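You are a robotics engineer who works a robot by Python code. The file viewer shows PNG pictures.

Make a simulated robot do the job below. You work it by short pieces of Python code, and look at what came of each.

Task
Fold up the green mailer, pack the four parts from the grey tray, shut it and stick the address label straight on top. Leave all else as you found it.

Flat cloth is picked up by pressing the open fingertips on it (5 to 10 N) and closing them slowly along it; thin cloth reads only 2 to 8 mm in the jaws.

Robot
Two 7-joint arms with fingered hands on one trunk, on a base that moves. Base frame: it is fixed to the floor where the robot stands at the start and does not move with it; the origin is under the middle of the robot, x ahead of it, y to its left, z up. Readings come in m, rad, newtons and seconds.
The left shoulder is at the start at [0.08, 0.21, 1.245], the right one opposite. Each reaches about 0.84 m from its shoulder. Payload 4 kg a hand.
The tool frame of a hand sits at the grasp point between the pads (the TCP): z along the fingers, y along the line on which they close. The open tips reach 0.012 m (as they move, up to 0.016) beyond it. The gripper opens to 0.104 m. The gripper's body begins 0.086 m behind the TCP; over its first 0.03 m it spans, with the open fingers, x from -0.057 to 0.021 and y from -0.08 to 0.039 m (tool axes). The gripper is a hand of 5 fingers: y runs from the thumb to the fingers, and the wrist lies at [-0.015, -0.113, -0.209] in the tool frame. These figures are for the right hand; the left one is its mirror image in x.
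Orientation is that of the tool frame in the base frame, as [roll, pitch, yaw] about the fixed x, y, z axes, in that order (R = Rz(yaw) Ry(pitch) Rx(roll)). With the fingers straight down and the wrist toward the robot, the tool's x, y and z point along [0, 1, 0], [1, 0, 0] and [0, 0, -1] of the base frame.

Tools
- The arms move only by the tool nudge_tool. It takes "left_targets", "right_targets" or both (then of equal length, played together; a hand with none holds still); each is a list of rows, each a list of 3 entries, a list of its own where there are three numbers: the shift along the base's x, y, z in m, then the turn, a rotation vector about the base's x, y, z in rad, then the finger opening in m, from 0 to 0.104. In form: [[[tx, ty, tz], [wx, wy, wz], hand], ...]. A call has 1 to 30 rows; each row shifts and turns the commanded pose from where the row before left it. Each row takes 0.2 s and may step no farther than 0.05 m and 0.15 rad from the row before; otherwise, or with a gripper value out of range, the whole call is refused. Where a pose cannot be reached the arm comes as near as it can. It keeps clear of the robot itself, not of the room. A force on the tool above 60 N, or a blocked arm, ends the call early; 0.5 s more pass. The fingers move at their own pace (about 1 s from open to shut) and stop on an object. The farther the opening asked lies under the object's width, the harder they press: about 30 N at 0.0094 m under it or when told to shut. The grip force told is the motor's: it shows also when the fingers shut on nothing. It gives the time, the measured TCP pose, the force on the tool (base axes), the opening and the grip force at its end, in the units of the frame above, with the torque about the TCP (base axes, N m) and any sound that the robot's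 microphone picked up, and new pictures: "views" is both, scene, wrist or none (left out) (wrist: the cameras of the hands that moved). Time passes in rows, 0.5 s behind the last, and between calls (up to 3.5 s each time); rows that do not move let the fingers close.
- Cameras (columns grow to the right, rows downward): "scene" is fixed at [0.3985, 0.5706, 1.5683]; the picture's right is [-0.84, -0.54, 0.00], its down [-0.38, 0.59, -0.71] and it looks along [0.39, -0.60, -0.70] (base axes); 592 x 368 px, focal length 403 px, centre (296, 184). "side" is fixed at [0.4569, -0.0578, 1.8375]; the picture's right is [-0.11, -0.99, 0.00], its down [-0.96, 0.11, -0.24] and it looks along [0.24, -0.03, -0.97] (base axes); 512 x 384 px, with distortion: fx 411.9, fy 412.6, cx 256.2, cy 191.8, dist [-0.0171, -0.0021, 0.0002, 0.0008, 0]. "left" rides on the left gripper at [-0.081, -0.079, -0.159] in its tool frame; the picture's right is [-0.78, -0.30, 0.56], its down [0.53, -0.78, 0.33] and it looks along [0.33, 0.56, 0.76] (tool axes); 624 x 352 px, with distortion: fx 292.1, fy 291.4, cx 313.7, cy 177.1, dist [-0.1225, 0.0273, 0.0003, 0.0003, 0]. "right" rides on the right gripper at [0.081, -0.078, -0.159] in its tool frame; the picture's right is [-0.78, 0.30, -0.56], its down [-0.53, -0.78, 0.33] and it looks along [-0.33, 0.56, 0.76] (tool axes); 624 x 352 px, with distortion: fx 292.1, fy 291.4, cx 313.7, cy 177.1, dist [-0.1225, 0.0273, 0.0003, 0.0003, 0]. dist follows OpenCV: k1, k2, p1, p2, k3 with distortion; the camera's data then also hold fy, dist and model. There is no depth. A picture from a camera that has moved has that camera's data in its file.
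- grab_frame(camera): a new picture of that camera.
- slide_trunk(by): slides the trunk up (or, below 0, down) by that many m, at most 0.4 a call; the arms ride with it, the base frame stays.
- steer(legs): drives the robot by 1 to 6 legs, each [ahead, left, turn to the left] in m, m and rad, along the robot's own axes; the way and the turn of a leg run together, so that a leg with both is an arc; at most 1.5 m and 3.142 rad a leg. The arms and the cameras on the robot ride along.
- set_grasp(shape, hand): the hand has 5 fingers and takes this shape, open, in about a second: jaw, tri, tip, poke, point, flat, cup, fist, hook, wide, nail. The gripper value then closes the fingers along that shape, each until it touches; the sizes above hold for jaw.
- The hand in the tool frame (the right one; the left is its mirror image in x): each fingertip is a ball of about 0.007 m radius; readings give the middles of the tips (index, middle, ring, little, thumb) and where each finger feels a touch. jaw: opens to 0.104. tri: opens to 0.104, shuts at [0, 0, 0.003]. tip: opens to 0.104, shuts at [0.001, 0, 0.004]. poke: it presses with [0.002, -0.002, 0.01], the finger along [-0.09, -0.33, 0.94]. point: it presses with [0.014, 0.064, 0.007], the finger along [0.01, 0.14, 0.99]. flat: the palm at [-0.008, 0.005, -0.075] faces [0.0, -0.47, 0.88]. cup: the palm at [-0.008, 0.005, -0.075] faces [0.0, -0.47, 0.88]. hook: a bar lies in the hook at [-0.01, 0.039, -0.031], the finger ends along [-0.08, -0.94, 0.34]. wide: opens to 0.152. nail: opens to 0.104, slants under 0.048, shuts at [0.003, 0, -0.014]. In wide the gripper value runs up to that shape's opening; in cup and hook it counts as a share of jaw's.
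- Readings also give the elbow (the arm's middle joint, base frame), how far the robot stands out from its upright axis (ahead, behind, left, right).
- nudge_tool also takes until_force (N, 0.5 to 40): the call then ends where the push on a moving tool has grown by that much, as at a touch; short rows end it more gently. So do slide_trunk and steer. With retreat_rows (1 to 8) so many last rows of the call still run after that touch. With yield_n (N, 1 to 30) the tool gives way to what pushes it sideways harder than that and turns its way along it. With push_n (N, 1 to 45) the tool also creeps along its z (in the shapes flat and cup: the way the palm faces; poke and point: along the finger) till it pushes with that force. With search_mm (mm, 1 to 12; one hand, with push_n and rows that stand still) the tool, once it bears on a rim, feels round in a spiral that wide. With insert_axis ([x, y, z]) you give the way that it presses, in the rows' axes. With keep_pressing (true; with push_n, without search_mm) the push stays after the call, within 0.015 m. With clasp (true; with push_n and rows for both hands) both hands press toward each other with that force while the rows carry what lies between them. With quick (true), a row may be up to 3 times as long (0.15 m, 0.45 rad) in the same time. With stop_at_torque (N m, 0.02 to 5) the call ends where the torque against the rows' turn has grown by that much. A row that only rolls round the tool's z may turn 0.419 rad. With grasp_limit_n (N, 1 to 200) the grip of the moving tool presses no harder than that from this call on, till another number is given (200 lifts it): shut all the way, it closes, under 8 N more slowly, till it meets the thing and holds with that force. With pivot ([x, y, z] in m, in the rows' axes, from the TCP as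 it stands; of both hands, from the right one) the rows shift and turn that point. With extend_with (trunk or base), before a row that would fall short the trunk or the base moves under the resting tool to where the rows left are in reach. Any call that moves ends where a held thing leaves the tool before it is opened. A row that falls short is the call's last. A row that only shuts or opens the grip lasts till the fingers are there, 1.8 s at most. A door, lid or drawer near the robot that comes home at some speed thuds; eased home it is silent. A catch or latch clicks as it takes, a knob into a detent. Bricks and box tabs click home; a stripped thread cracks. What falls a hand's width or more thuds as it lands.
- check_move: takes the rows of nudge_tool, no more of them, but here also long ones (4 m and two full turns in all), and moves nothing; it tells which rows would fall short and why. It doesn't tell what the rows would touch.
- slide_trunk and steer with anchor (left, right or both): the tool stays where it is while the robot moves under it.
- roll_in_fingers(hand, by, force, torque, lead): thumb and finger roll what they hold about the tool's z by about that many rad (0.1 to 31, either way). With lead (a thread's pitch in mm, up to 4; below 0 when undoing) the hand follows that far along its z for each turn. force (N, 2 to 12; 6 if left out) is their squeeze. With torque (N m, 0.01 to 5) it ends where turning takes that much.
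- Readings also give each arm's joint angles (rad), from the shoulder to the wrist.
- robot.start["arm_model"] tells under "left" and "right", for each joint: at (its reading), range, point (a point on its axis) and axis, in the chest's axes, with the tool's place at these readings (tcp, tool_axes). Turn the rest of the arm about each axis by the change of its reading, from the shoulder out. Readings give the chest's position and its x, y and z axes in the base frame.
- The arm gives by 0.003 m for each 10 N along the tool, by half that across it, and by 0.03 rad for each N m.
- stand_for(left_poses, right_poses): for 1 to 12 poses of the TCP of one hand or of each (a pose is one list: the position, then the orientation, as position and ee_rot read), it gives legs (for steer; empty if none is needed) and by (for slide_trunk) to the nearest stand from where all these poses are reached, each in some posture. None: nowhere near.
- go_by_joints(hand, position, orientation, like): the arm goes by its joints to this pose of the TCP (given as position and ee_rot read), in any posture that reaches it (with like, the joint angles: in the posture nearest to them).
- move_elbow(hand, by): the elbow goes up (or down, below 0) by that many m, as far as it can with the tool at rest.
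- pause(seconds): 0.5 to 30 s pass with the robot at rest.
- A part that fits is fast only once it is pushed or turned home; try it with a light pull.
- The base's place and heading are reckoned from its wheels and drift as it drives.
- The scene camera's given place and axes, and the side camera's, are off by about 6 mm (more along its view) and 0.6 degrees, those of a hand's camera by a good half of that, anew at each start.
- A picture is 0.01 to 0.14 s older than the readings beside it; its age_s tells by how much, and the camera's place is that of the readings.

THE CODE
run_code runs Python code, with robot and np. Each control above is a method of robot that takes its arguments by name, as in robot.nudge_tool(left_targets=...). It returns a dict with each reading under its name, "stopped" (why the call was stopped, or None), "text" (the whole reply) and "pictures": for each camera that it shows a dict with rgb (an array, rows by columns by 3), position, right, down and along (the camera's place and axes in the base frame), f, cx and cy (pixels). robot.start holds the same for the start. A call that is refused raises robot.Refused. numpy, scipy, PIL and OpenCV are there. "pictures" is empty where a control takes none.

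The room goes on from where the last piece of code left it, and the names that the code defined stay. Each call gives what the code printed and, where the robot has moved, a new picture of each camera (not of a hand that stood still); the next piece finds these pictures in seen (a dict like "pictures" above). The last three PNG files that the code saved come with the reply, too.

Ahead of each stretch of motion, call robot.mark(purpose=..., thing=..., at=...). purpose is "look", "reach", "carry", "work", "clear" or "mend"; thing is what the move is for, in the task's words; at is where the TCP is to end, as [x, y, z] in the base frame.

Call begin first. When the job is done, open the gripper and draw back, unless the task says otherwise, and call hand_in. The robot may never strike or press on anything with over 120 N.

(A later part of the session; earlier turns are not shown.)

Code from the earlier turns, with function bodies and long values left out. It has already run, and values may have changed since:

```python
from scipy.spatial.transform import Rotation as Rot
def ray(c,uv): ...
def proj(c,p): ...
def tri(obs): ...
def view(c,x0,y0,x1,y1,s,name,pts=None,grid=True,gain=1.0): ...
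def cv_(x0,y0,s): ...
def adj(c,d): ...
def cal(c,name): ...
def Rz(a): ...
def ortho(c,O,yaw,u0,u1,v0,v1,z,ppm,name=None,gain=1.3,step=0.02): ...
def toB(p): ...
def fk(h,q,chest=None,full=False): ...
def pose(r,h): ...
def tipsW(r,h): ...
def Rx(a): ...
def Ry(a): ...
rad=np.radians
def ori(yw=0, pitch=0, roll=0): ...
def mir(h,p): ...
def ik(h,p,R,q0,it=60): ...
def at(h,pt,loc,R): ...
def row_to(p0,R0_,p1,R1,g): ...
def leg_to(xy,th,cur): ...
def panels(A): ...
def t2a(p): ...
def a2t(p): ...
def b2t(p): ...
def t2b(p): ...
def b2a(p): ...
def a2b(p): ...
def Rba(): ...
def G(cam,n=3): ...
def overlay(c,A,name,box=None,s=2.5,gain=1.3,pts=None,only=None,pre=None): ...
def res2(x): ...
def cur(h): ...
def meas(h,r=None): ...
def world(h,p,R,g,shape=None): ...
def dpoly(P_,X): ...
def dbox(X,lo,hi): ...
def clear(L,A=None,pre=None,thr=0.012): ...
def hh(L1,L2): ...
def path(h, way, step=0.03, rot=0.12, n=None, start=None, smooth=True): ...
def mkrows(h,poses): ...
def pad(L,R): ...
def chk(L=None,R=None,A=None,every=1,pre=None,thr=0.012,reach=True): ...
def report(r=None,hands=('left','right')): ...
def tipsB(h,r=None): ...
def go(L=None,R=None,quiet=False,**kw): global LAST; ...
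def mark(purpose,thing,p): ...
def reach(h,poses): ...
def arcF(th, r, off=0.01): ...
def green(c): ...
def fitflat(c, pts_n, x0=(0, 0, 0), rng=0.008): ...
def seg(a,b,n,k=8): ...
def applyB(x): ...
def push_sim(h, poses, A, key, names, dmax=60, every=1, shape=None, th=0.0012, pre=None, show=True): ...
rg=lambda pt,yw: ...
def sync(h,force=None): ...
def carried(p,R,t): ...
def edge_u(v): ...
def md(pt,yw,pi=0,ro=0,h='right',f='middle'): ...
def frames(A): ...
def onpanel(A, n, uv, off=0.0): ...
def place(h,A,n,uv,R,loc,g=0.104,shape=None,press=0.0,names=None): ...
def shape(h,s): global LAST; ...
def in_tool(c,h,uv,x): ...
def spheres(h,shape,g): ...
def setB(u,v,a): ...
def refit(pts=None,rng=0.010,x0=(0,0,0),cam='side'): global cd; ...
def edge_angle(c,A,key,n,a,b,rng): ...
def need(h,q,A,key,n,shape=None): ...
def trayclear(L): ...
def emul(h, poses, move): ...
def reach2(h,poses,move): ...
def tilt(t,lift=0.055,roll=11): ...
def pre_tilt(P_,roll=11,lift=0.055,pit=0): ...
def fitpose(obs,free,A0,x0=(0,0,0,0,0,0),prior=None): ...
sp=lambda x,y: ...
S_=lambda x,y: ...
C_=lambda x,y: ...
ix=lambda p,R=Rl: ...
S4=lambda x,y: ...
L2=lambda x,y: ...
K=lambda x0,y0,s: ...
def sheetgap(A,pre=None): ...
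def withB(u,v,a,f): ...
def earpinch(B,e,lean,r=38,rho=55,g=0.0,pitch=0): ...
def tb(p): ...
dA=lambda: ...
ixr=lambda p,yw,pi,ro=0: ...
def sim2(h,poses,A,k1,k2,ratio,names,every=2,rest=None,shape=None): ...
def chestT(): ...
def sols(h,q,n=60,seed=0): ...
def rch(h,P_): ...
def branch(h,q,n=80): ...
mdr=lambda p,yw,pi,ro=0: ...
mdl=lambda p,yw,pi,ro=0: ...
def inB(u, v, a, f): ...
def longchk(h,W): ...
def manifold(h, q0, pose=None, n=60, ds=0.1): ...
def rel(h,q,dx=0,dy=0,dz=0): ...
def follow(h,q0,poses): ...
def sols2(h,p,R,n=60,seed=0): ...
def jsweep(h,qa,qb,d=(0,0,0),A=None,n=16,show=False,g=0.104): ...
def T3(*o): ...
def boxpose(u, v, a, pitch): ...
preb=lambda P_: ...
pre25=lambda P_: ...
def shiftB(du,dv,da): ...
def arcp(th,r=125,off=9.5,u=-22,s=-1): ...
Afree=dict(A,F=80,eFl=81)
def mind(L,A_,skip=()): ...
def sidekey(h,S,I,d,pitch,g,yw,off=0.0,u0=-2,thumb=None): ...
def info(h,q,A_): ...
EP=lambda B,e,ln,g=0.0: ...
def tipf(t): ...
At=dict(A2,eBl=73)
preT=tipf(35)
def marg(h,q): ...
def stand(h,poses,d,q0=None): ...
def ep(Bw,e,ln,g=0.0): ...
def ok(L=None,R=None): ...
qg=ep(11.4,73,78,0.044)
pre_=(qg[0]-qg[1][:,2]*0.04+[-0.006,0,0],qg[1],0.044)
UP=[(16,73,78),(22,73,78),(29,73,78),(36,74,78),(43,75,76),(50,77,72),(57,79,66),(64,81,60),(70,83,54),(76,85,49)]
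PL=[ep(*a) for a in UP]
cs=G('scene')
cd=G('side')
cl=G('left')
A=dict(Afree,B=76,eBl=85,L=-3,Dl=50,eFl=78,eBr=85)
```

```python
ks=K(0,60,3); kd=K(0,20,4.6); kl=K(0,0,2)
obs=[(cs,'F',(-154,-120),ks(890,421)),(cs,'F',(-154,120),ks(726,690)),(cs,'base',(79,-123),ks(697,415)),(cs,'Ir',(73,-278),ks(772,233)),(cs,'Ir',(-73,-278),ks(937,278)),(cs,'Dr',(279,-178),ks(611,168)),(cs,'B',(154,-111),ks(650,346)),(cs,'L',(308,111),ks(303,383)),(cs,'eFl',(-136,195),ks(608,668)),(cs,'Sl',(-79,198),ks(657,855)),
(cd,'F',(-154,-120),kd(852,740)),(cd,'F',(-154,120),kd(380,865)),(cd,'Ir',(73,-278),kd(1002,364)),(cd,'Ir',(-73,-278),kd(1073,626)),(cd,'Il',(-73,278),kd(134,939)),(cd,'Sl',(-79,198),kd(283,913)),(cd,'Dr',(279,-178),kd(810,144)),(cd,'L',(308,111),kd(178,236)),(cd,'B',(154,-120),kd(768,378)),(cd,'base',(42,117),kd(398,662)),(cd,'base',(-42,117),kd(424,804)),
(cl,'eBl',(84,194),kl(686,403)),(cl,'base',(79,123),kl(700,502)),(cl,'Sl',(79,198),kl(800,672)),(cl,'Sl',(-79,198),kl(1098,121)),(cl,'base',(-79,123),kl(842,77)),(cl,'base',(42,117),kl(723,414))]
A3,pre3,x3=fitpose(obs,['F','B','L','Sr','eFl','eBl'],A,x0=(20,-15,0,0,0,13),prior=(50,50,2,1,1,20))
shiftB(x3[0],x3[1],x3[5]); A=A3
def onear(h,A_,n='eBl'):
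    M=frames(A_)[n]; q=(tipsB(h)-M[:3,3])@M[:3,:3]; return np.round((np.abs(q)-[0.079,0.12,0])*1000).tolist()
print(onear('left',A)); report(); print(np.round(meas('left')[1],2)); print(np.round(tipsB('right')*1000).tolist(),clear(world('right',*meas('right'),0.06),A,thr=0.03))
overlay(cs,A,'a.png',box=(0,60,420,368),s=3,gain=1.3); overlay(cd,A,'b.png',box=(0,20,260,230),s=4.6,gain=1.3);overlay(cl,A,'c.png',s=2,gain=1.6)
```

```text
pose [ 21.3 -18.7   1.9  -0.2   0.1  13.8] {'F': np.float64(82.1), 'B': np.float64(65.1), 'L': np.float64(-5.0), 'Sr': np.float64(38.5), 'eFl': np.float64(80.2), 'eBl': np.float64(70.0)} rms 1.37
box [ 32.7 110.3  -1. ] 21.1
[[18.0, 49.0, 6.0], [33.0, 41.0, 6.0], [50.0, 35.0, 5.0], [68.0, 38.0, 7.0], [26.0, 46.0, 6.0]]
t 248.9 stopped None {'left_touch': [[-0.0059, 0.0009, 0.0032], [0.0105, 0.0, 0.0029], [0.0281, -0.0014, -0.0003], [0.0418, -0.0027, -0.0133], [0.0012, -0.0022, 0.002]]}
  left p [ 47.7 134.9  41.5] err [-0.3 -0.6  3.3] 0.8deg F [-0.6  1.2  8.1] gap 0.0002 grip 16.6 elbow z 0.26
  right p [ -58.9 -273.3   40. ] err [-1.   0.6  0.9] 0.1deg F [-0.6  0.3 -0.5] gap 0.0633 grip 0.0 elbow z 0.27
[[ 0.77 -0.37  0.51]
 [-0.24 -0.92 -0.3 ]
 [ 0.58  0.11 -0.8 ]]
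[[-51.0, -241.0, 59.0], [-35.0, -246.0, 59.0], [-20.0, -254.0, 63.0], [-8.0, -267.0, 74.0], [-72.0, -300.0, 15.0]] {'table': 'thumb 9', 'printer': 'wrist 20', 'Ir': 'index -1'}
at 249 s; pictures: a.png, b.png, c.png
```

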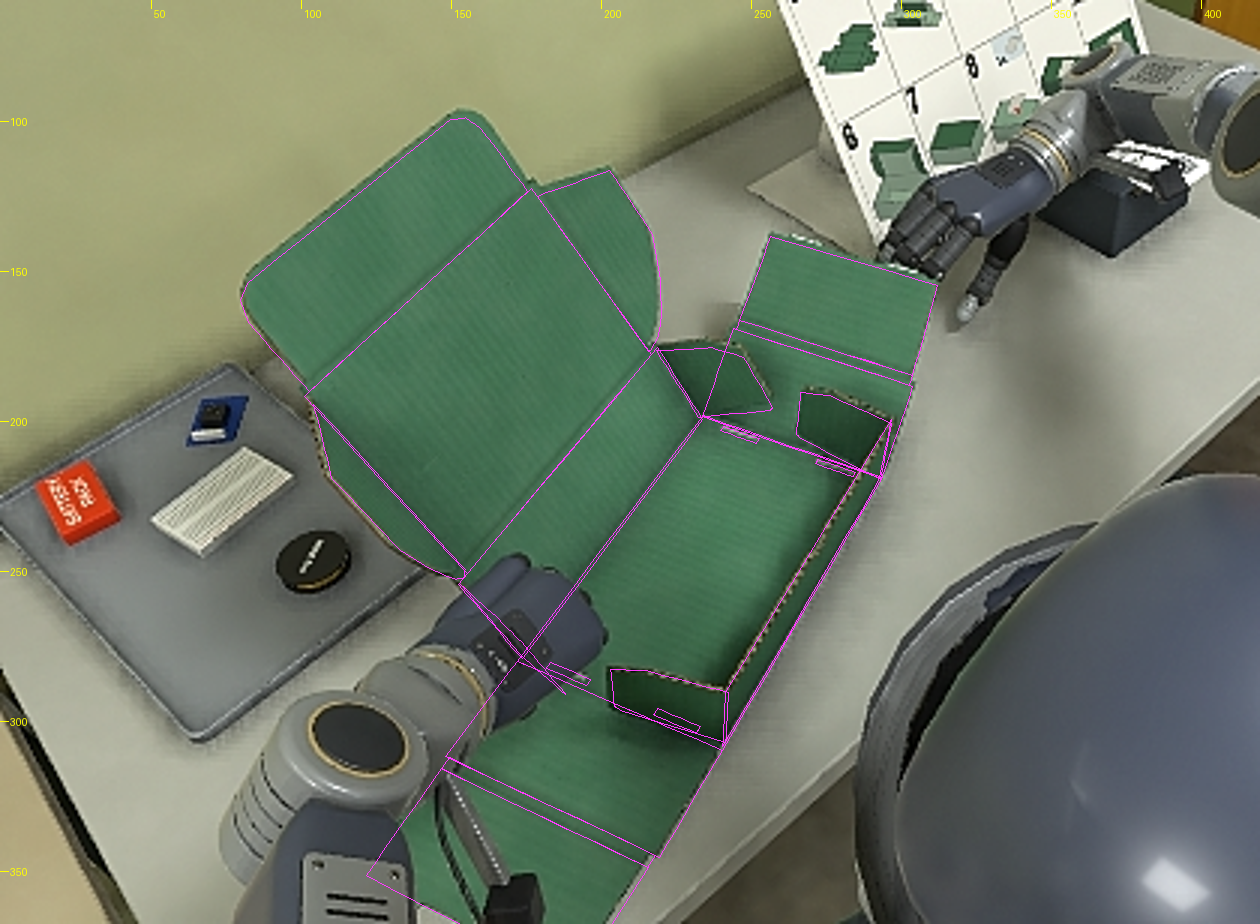

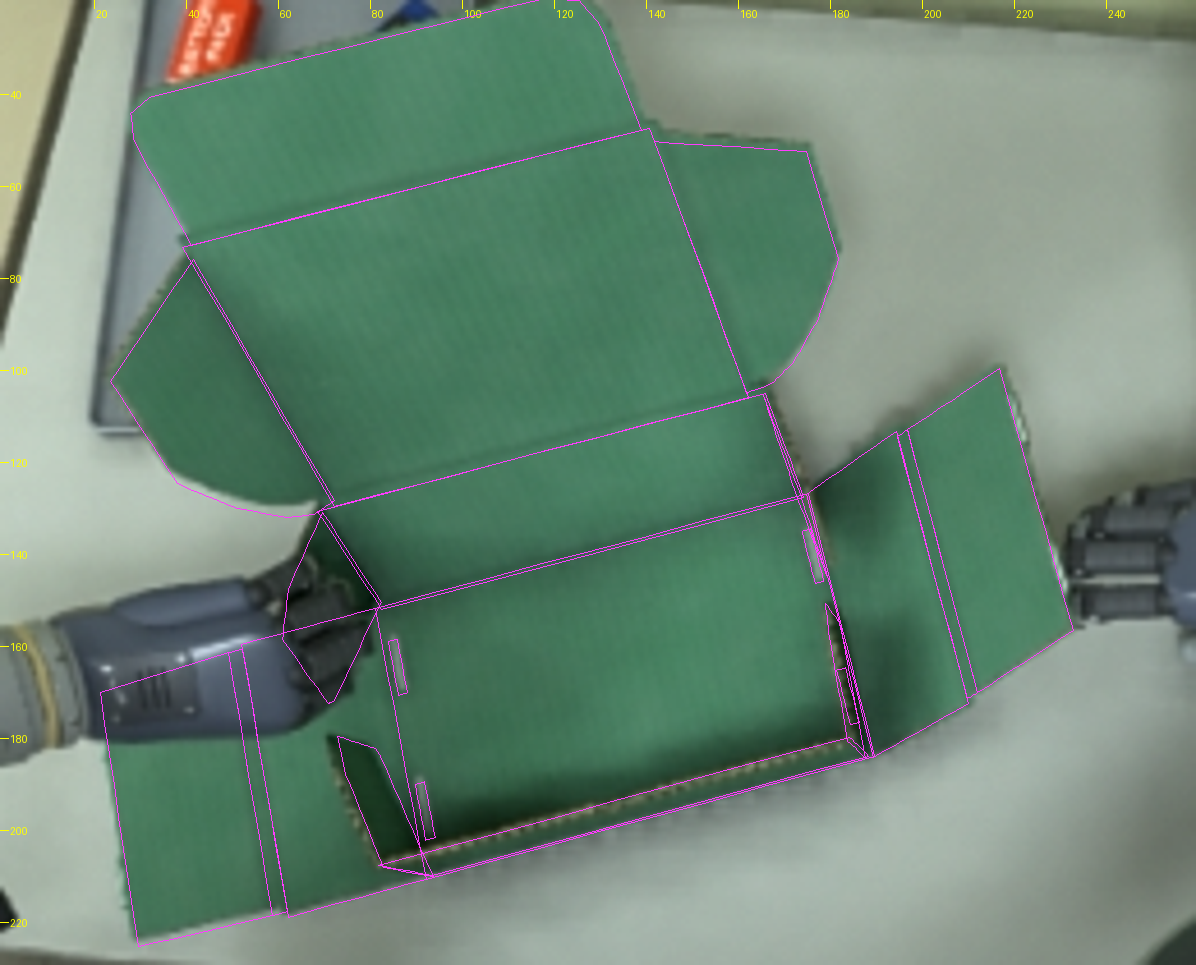

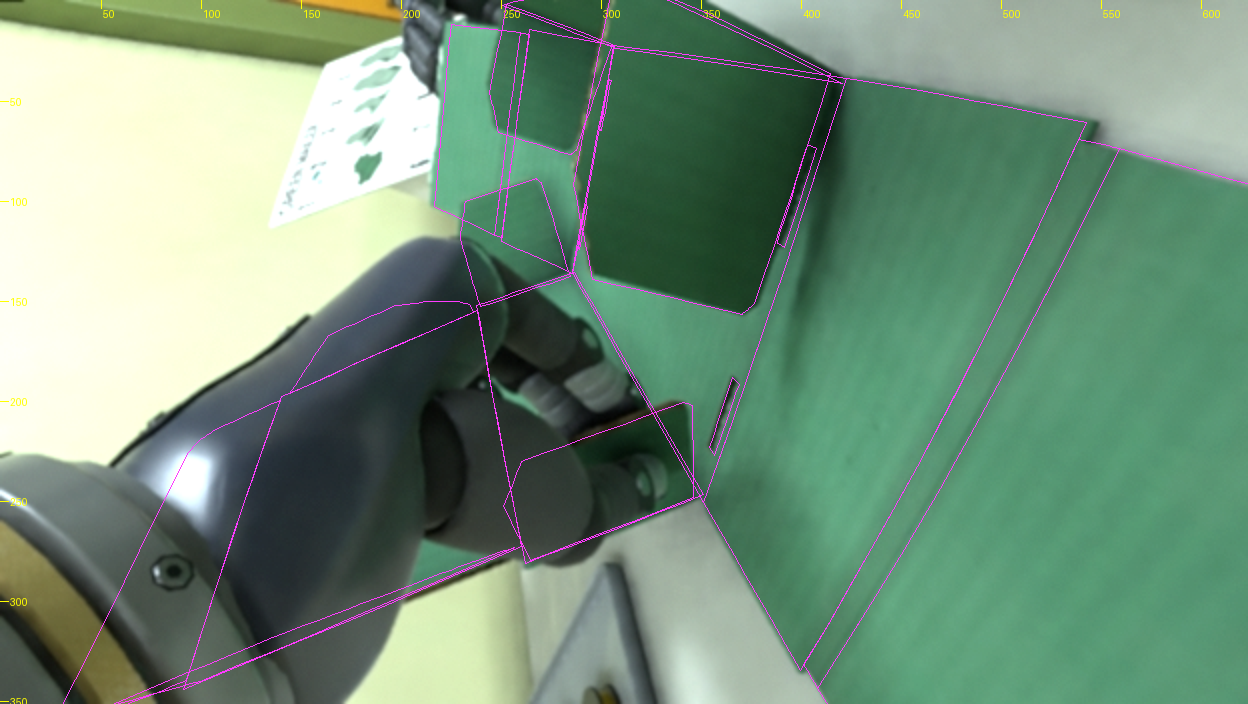

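```python
M=frames(A)['eBl']; pm,Rm=meas('left'); q=(pm-M[:3,3])@M[:3,:3]; zz=Rm[:,2]@M[:3,:3]; yy=Rm[:,1]@M[:3,:3]
print('tcp on ear',np.round((q-[0.079,0.12,0])*1000,1),'lean',np.degrees(np.arctan2(-zz[1],-zz[0])),'y in ear',np.round(yy,2))
def rotc(a,c=(0.079,0.120,0)):
    c=np.array(c); R=Rz(rad(a)); return lambda q:(c+R@(q[0]-c),R@q[1],q[2])
def ep2(Bw,e,ln,dz=0.0):
    q=earpinch(Bw,e,ln,26,47,0.0,6); return (q[0]+[0,0,dz],q[1],0.0)
print(np.round(ep2(65,70,60)[0]*1000,1),np.degrees(Rot.from_matrix(ep2(65,70,60)[1]@Rm.T).as_rotvec()))
for ln in(34,40,46): print(ln,{k:v for k,v in clear(world('left',*ep2(92,84,ln)),dict(A,B=92,eBl=84,L=-2),thr=0.012).items() if k!='eBl'})
KS=[(46,3,52,35,.06,66,-1),(54,6,52,39,.06,70,-3),(62,9,52,42,.06,74,-6),(70,12,52,45,.06,78,-9),(78,15,52,47,.06,82,-12),(85,19,52,49,.06,85,-14)]
PR=[rotc(a)(sidekey('right',S,I,d,pi,g,yw,u0=u0)) for (S,I,d,pi,g,yw,a),u0 in zip(KS,(-55,-51,-48,-45,-43,-42))]
print(np.round(cur('right')[0]*1000))
for q,k in zip(PR,KS):
    c=np.array([0.079,0.12,0]); print(np.round(q[0]*1000),clear(world('right',*q),dict(A,Sr=k[0],Ir=k[1],B=82),lambda P_:(P_-c)@Rz(rad(k[6])).T+c,thr=0.025))
print(rch('right',path('right',PR)),stand('right',PR,(0,0,0))[0])
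```

```text
tcp on ear [25.8 48.8  0.5] lean 59.02570882792196 y in ear [-0.06  0.05  1.  ]
[ 49.9 135.8  40.8] [-6.7031  1.6322  0.3912]
34 {'table': 'index 12', 'base': 'index 10', 'eFl': 'palm 4', 'Dl': 'palm 3', 'Sl': 'index 11'}
40 {'table': 'index 11', 'base': 'index 9', 'eFl': 'palm -4', 'Sl': 'index 10'}
46 {'table': 'index 11', 'base': 'index 9', 'eFl': 'palm -12', 'Sl': 'index 10'}
[ -58. -274.   39.]
[ -62. -260.   64.] {'Ir': 'index 2'}
[ -70. -233.   83.] {'Ir': 'index 2'}
[ -82. -201.   96.] {'Ir': 'index 2'}
[ -93. -172.  104.] {'Ir': 'index 2'}
[-101. -141.  108.] {'Ir': 'index 2'}
[-104. -114.  108.] {'Ir': 'index 2'}
every row is in reach [(np.float64(0.18), 4), (np.float64(0.34), 4), (np.float64(0.47), 6), (np.float64(0.5), 6), (np.float64(0.54), 6), (np.float64(0.56), 5)]
at 249 s; pictures: scene, side
```

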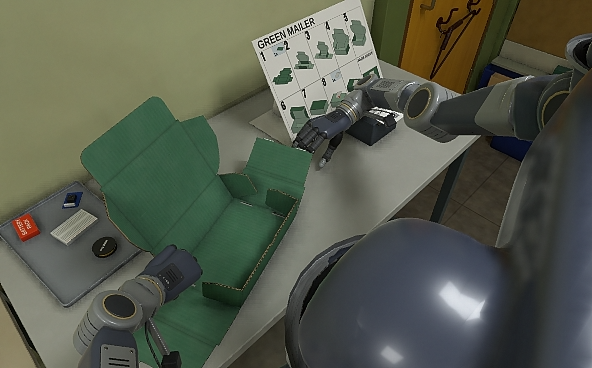

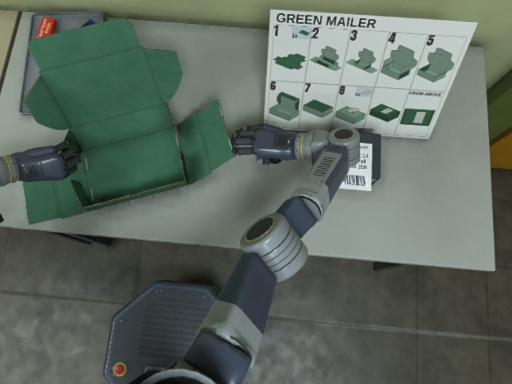

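```python
def eprel(q0m,qn,base):
    return (base[0]+(qn[0]-q0m[0]),qn[1]@q0m[1].T@base[1],0.0)
q0m=earpinch(65,70,59,26,48.5,0,0); base=cur('left')
PL=[eprel(q0m,earpinch(B,70,ln,26,48.5,0,0),base) for B,ln in((70,54),(75,49),(80,44),(83,41))]
PRa=path('right',PR[:4],n=8)
ok(L=PL,R=PRa)
mark('work','green mailer: right side wall up against the ears',PRa[-1][0])
go(L=PL,R=PRa)
print(np.round(tipsB('right')*1000).tolist())
cs=G('scene'); cd=G('side'); cl=G('left'); cr=G('right')
A.update(B=80,eBl=79,Sr=70,Ir=12,L=-3); c=np.array([0.079,0.12,0]); preR=lambda P_:(P_-c)@Rz(rad(-9)).T+c
overlay(cs,A,'a.png',box=(0,60,420,368),s=3,gain=1.3,pre=preR); overlay(cd,A,'b.png',box=(0,20,260,230),s=4.6,gain=1.3,pre=preR);overlay(cl,A,'c.png',s=2,gain=1.4,pre=preR)
```

```text
t 250.9 stopped None {'left_touch': [[-0.0081, 0.0009, 0.0032], [0.011, -0.0015, 0.0023], [0.0274, -0.0027, 0.0001], None, [0.0005, -0.0029, 0.0016]], 'right_touch': [[0.0105, 0.0389, 0.0124], None, None, None, None]}
  left p [ 35.3 135.6  29.8] err [-0.9  0.1  3. ] 0.8deg F [-0.2  1.2  4. ] gap 0.0 grip 15.0 elbow z 0.28
  right p [ -95.7 -171.3  107.3] err [-2.9  0.5  3.6] 0.2deg F [ 0.2 -0.8  0.1] gap 0.0601 grip 0.0 elbow z 0.18
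[[-91.0, -142.0, 130.0], [-76.0, -149.0, 131.0], [-60.0, -155.0, 134.0], [-48.0, -168.0, 143.0], [-105.0, -195.0, 79.0]]
at 251 s; pictures: scene, right, left, side, a.png, b.png, c.png
```

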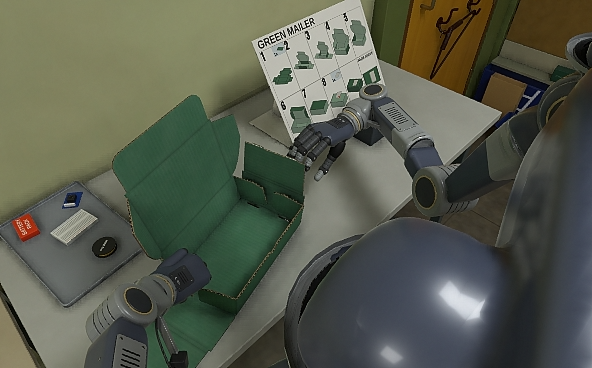

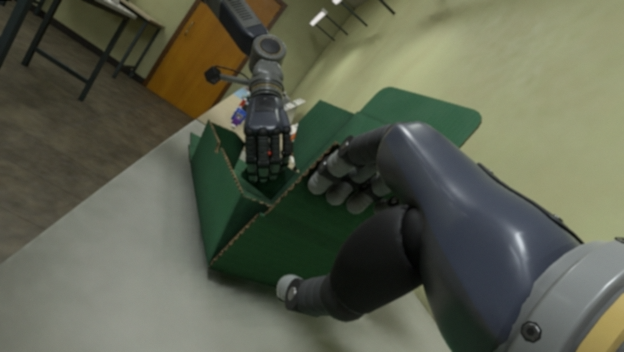

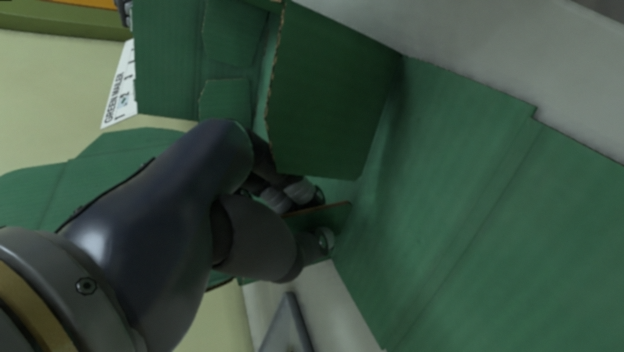

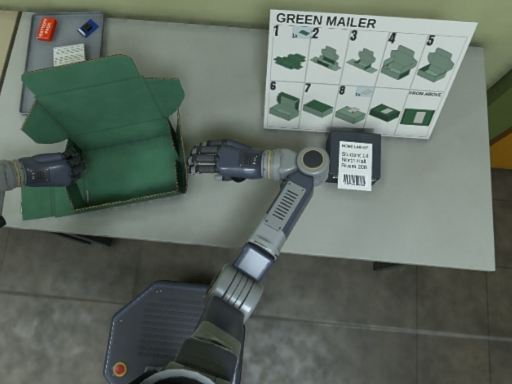

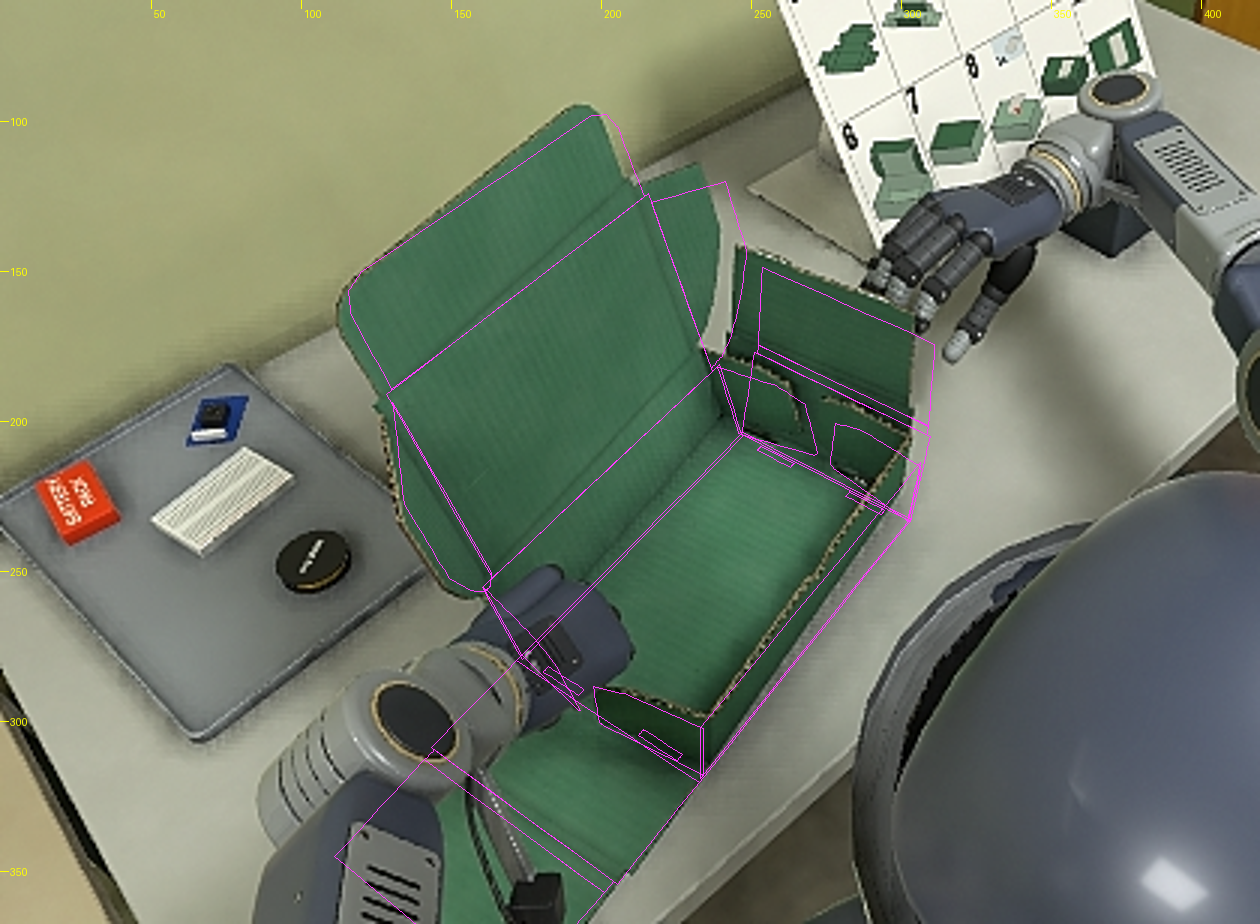

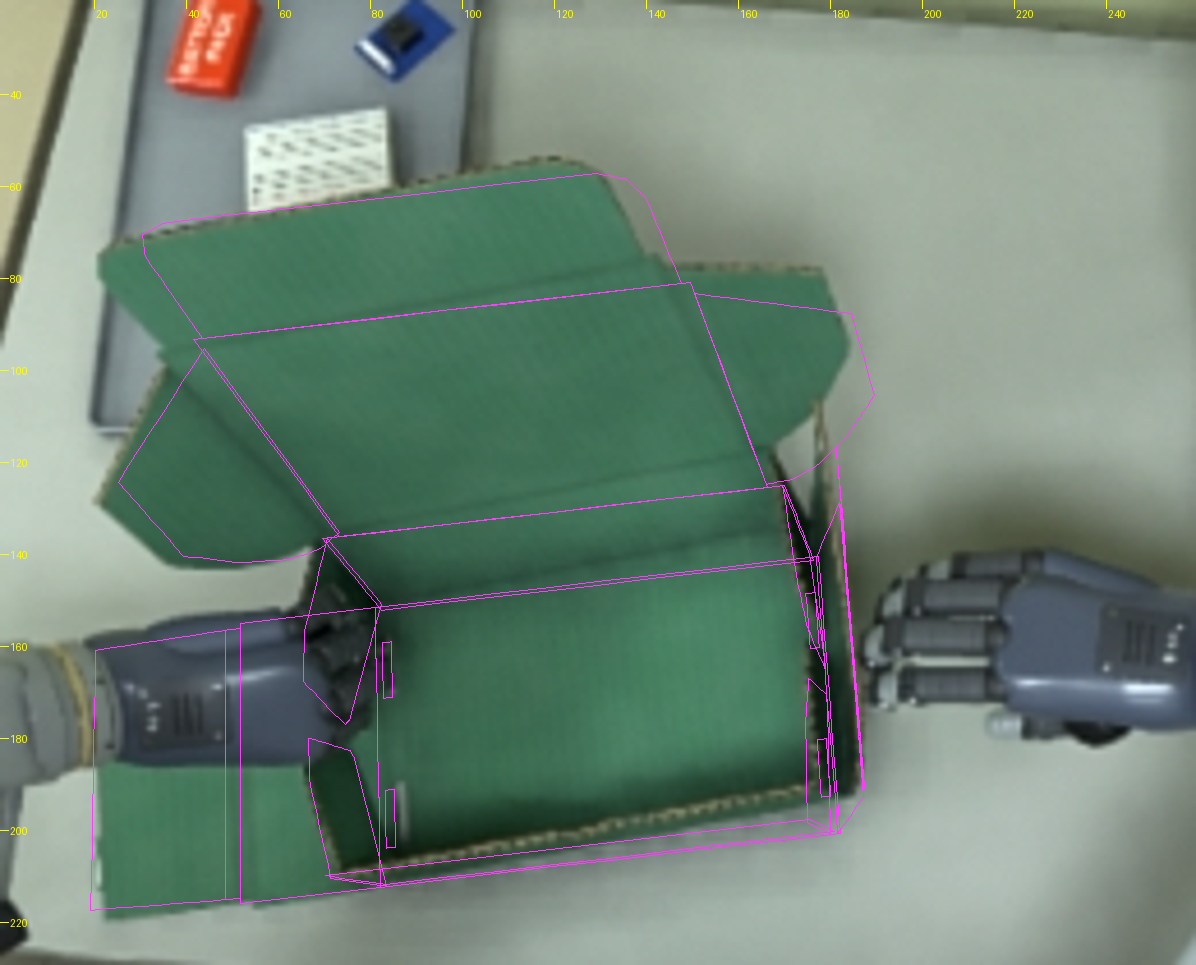

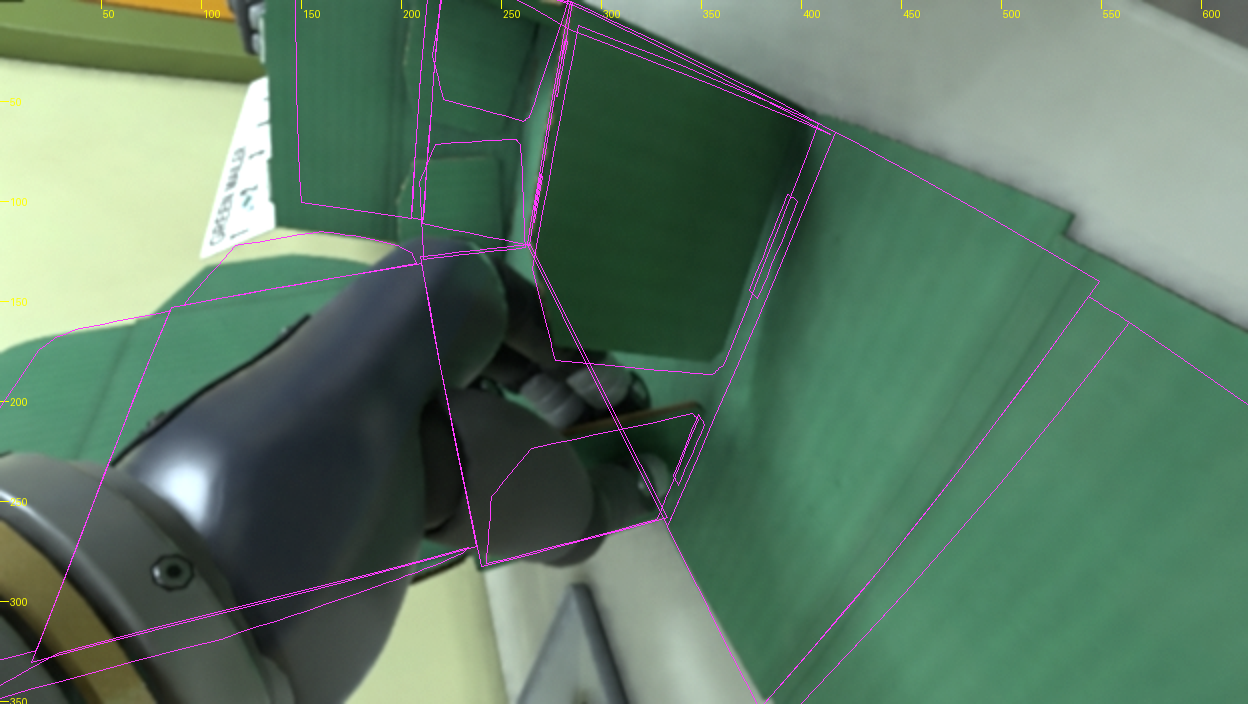

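```python
obs=[(cs,'F',(-154,-120),ks(908,440)),(cs,'F',(-154,120),ks(703,717)),(cs,'base',(79,-123),ks(724,416)),(cs,'Ir',(73,-278),ks(737,245)),(cs,'Ir',(-73,-278),ks(916,313)),(cs,'Dr',(279,-178),ks(700,163)),(cs,'B',(154,-120),ks(700,347)),(cs,'L',(308,111),ks(374,407)),(cs,'eFl',(-136,195),ks(594,687)),(cs,'Sl',(-79,198),ks(631,873)),(cs,'base',(-79,123),ks(703,778)),
(cd,'F',(-154,-120),kd(822,787)),(cd,'F',(-154,120),kd(340,873)),(cd,'Il',(-73,278),kd(104,918)),(cd,'Sl',(-79,198),kd(254,908)),(cd,'Dr',(279,-178),kd(823,268)),(cd,'L',(308,111),kd(160,355)),(cd,'B',(154,-120),kd(772,449)),(cd,'base',(-42,117),kd(402,811)),(cd,'Dl',(279,178),kd(96,498)),
(cl,'eBl',(84,194),kl(699,406)),(cl,'base',(79,123),kl(663,516)),(cl,'Sl',(-79,198),kl(1073,211)),(cl,'base',(-79,123),kl(808,110)),(cl,'Ir',(73,-278),kl(278,226))]
A3,pre3,x3=fitpose(obs,['F','B','L','Sr','Ir','Sl','eFl','eBl','Dl'],A,x0=(-12,8,0,0,0,-6),prior=(50,50,5,3,2,20))
overlay(cs,A3,'a.png',box=(0,60,420,368),s=3,gain=1.3,pre=pre3); overlay(cd,A3,'b.png',box=(0,20,260,230),s=4.6,gain=1.3,pre=pre3);overlay(cr,A3,'c.png',s=2,gain=1.4,pre=pre3)
shiftB(x3[0],x3[1],x3[5]); A=A3
print(onear('left',A)); report(); print(np.round(tipsB('right')*1000).tolist()); R=meas('right')[1]; print('yaw',np.degrees(np.arctan2(R[1,1],R[0,1])))
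```

```text
pose [-13.    9.    8.3  -2.2   0.1  -5.2] {'F': np.float64(83.5), 'B': np.float64(81.5), 'L': np.float64(-3.5), 'Sr': np.float64(73.9), 'Ir': np.float64(2.9), 'Sl': np.float64(1.2), 'eFl': np.float64(78.2), 'eBl': np.float64(76.7), 'Dl': np.float64(48.8)} rms 1.16
box [ 17.3 114.   -1. ] 15.9
[[17.0, 51.0, 5.0], [30.0, 38.0, 4.0], [43.0, 28.0, 3.0], [63.0, 26.0, 6.0], [22.0, 45.0, 9.0]]
t 250.9 stopped None {'left_touch': [[-0.0081, 0.0009, 0.0032], [0.011, -0.0015, 0.0023], [0.0274, -0.0027, 0.0001], None, [0.0005, -0.0029, 0.0016]], 'right_touch': [[0.0105, 0.0389, 0.0124], None, None, None, None]}
  left p [ 36.8 130.4  29.8] err [-0.9  0.   3. ] 0.8deg F [-0.3  1.1  4. ] gap 0.0 grip 15.0 elbow z 0.28
  right p [ -66.1 -187.   107.3] err [-3.   0.3  3.6] 0.2deg F [ 0.2 -0.8  0.1] gap 0.0601 grip 0.0 elbow z 0.18
[[-64.0, -157.0, 130.0], [-48.0, -163.0, 131.0], [-32.0, -168.0, 134.0], [-19.0, -180.0, 143.0], [-73.0, -211.0, 79.0]]
yaw 74.24534129312852
at 251 s; pictures: a.png, b.png, c.png
```

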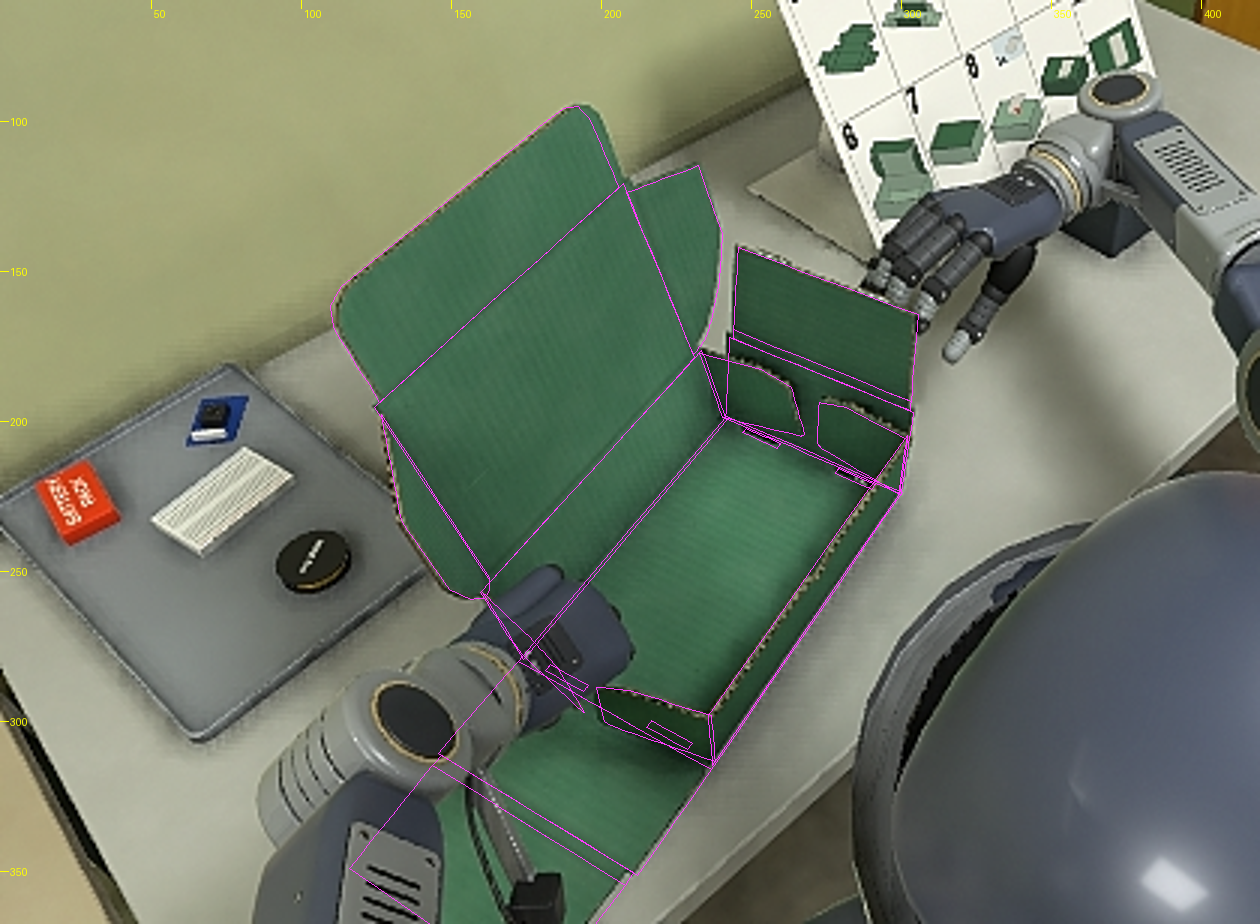

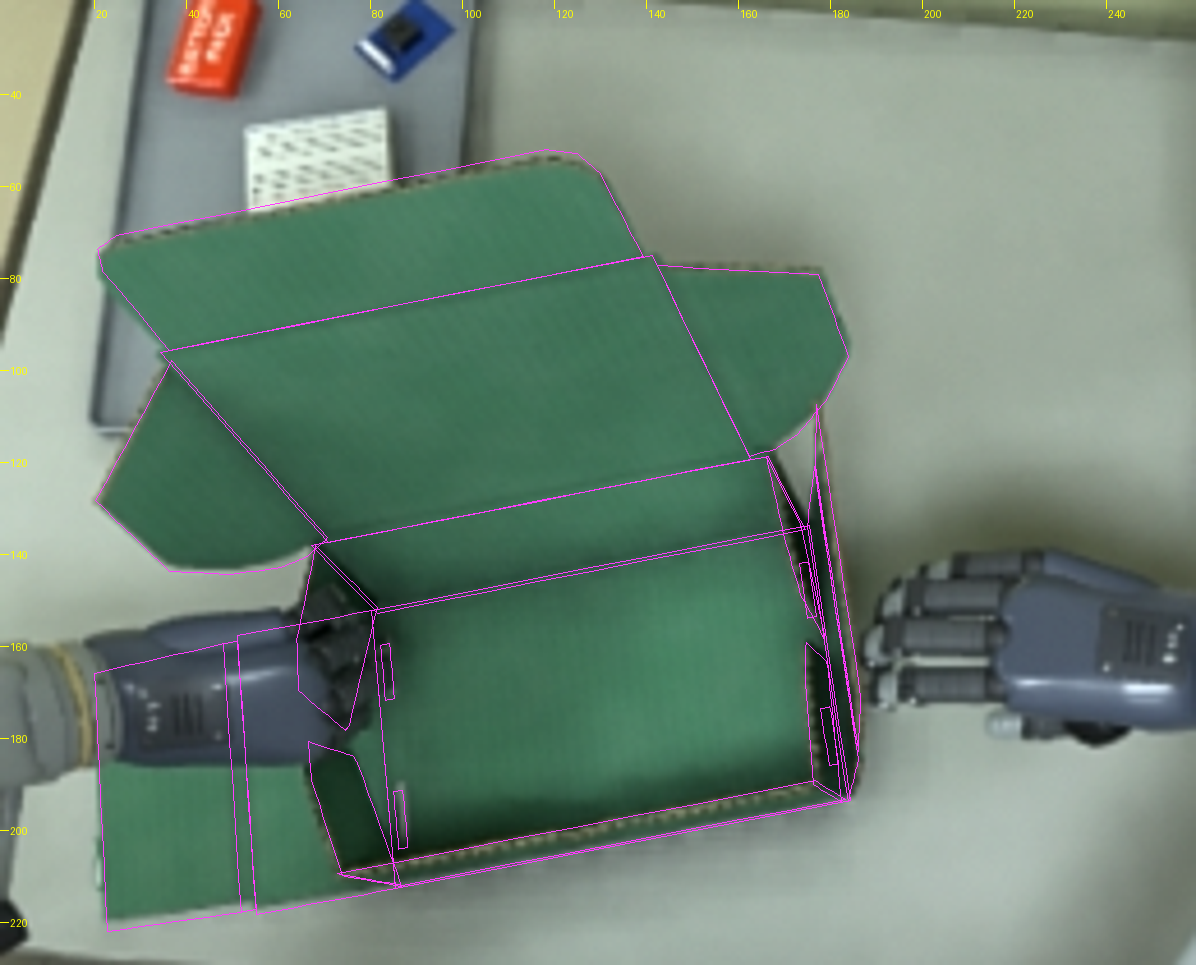

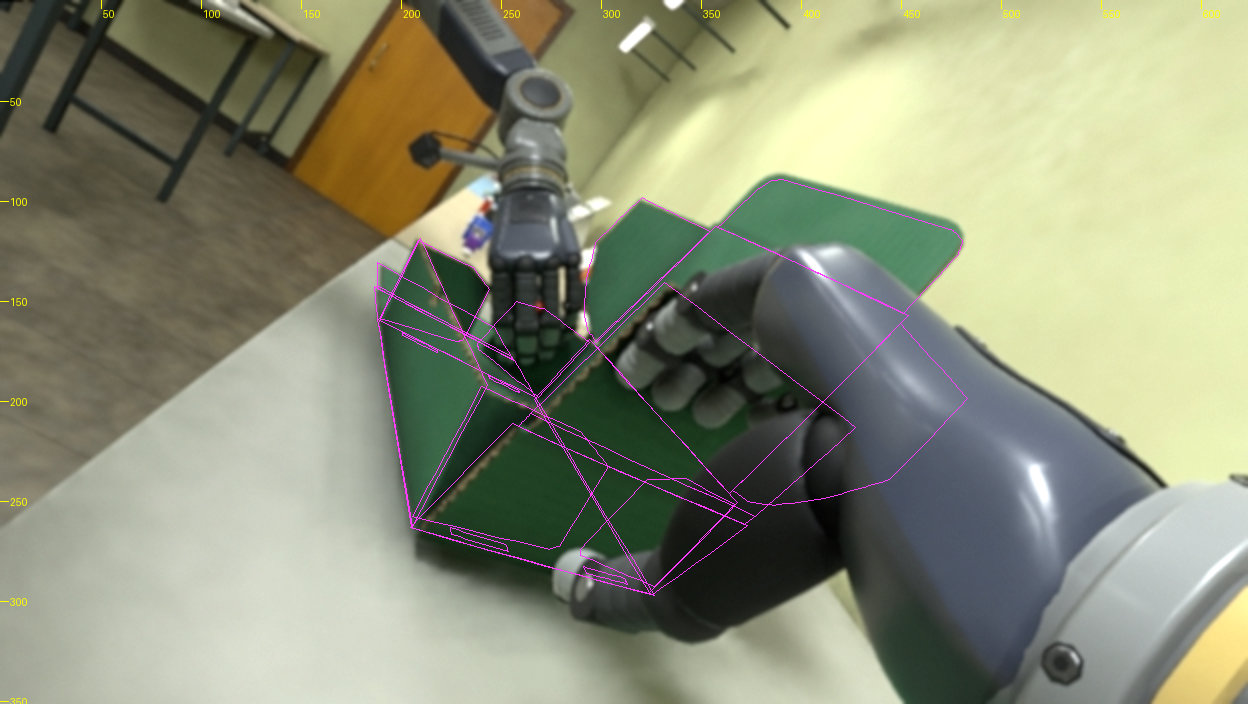

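```python
q0m=earpinch(81.5,77,42,23,47,0,0); base=cur('left')
PL=[eprel(q0m,earpinch(B,77,ln,23,47,0,0),base) for B,ln in((85,40),(88,38),(91,36),(93,35))]
PL+=[(PL[-1][0]+[0,0,-0.003*i],PL[-1][1],0.0) for i in(1,2)]
for q in PL[2:4]: print(np.round(q[0]*1000,1),{k:v for k,v in clear(world('left',*q),dict(A,B=92),thr=0.012).items() if k!='eBl'})
ok(L=PL)
mark('work','green mailer: hold the back wall upright by its ear',PL[3][0])
go(L=PL,until_force=14)
print(np.round(tipsB('left')*1000).tolist())
cs=G('scene'); cd=G('side'); cl=G('left'); cr=G('right')
A.update(B=91,L=-3)
overlay(cs,A,'a.png',box=(100,80,360,368),s=4,gain=1.3); overlay(cd,A,'b.png',box=(0,40,260,230),s=4.6,gain=1.3);overlay(cl,A,'c.png',s=2,gain=1.5)
```

```text
[ 33.4 130.4  19.4] {'table': 'index 7', 'base': 'index 5', 'eFl': 'palm -3', 'Dl': 'palm 5', 'Sl': 'index 5'}
[ 32.6 130.4  17.8] {'table': 'index 6', 'base': 'index 4', 'eFl': 'palm -6', 'Dl': 'palm 8', 'Sl': 'index 4'}
t 252.8 stopped None {'left_touch': [[-0.0065, 0.0016, 0.003], [0.0105, -0.0013, 0.0029], [0.0277, -0.0029, 0.0005], None, [0.0011, -0.0031, 0.0018]], 'right_touch': [[0.0088, 0.0404, 0.0116], None, None, None, None]}
  left p [ 32.4 128.9  19.5] err [-0.2 -1.4  7.7] 0.8deg F [-0.6  0.2 13. ] gap 0.0009 grip 16.1 elbow z 0.28
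  right p [ -65.1 -187.2  106.4] err [-2.   0.   2.7] 0.2deg F [-0.2 -0.3  0.3] gap 0.0601 grip 0.1 elbow z 0.18
[[29.0, 124.0, 13.0], [40.0, 122.0, 24.0], [51.0, 120.0, 36.0], [54.0, 116.0, 56.0], [37.0, 136.0, 20.0]]
at 253 s; pictures: scene, left, side, a.png, b.png, c.png
```

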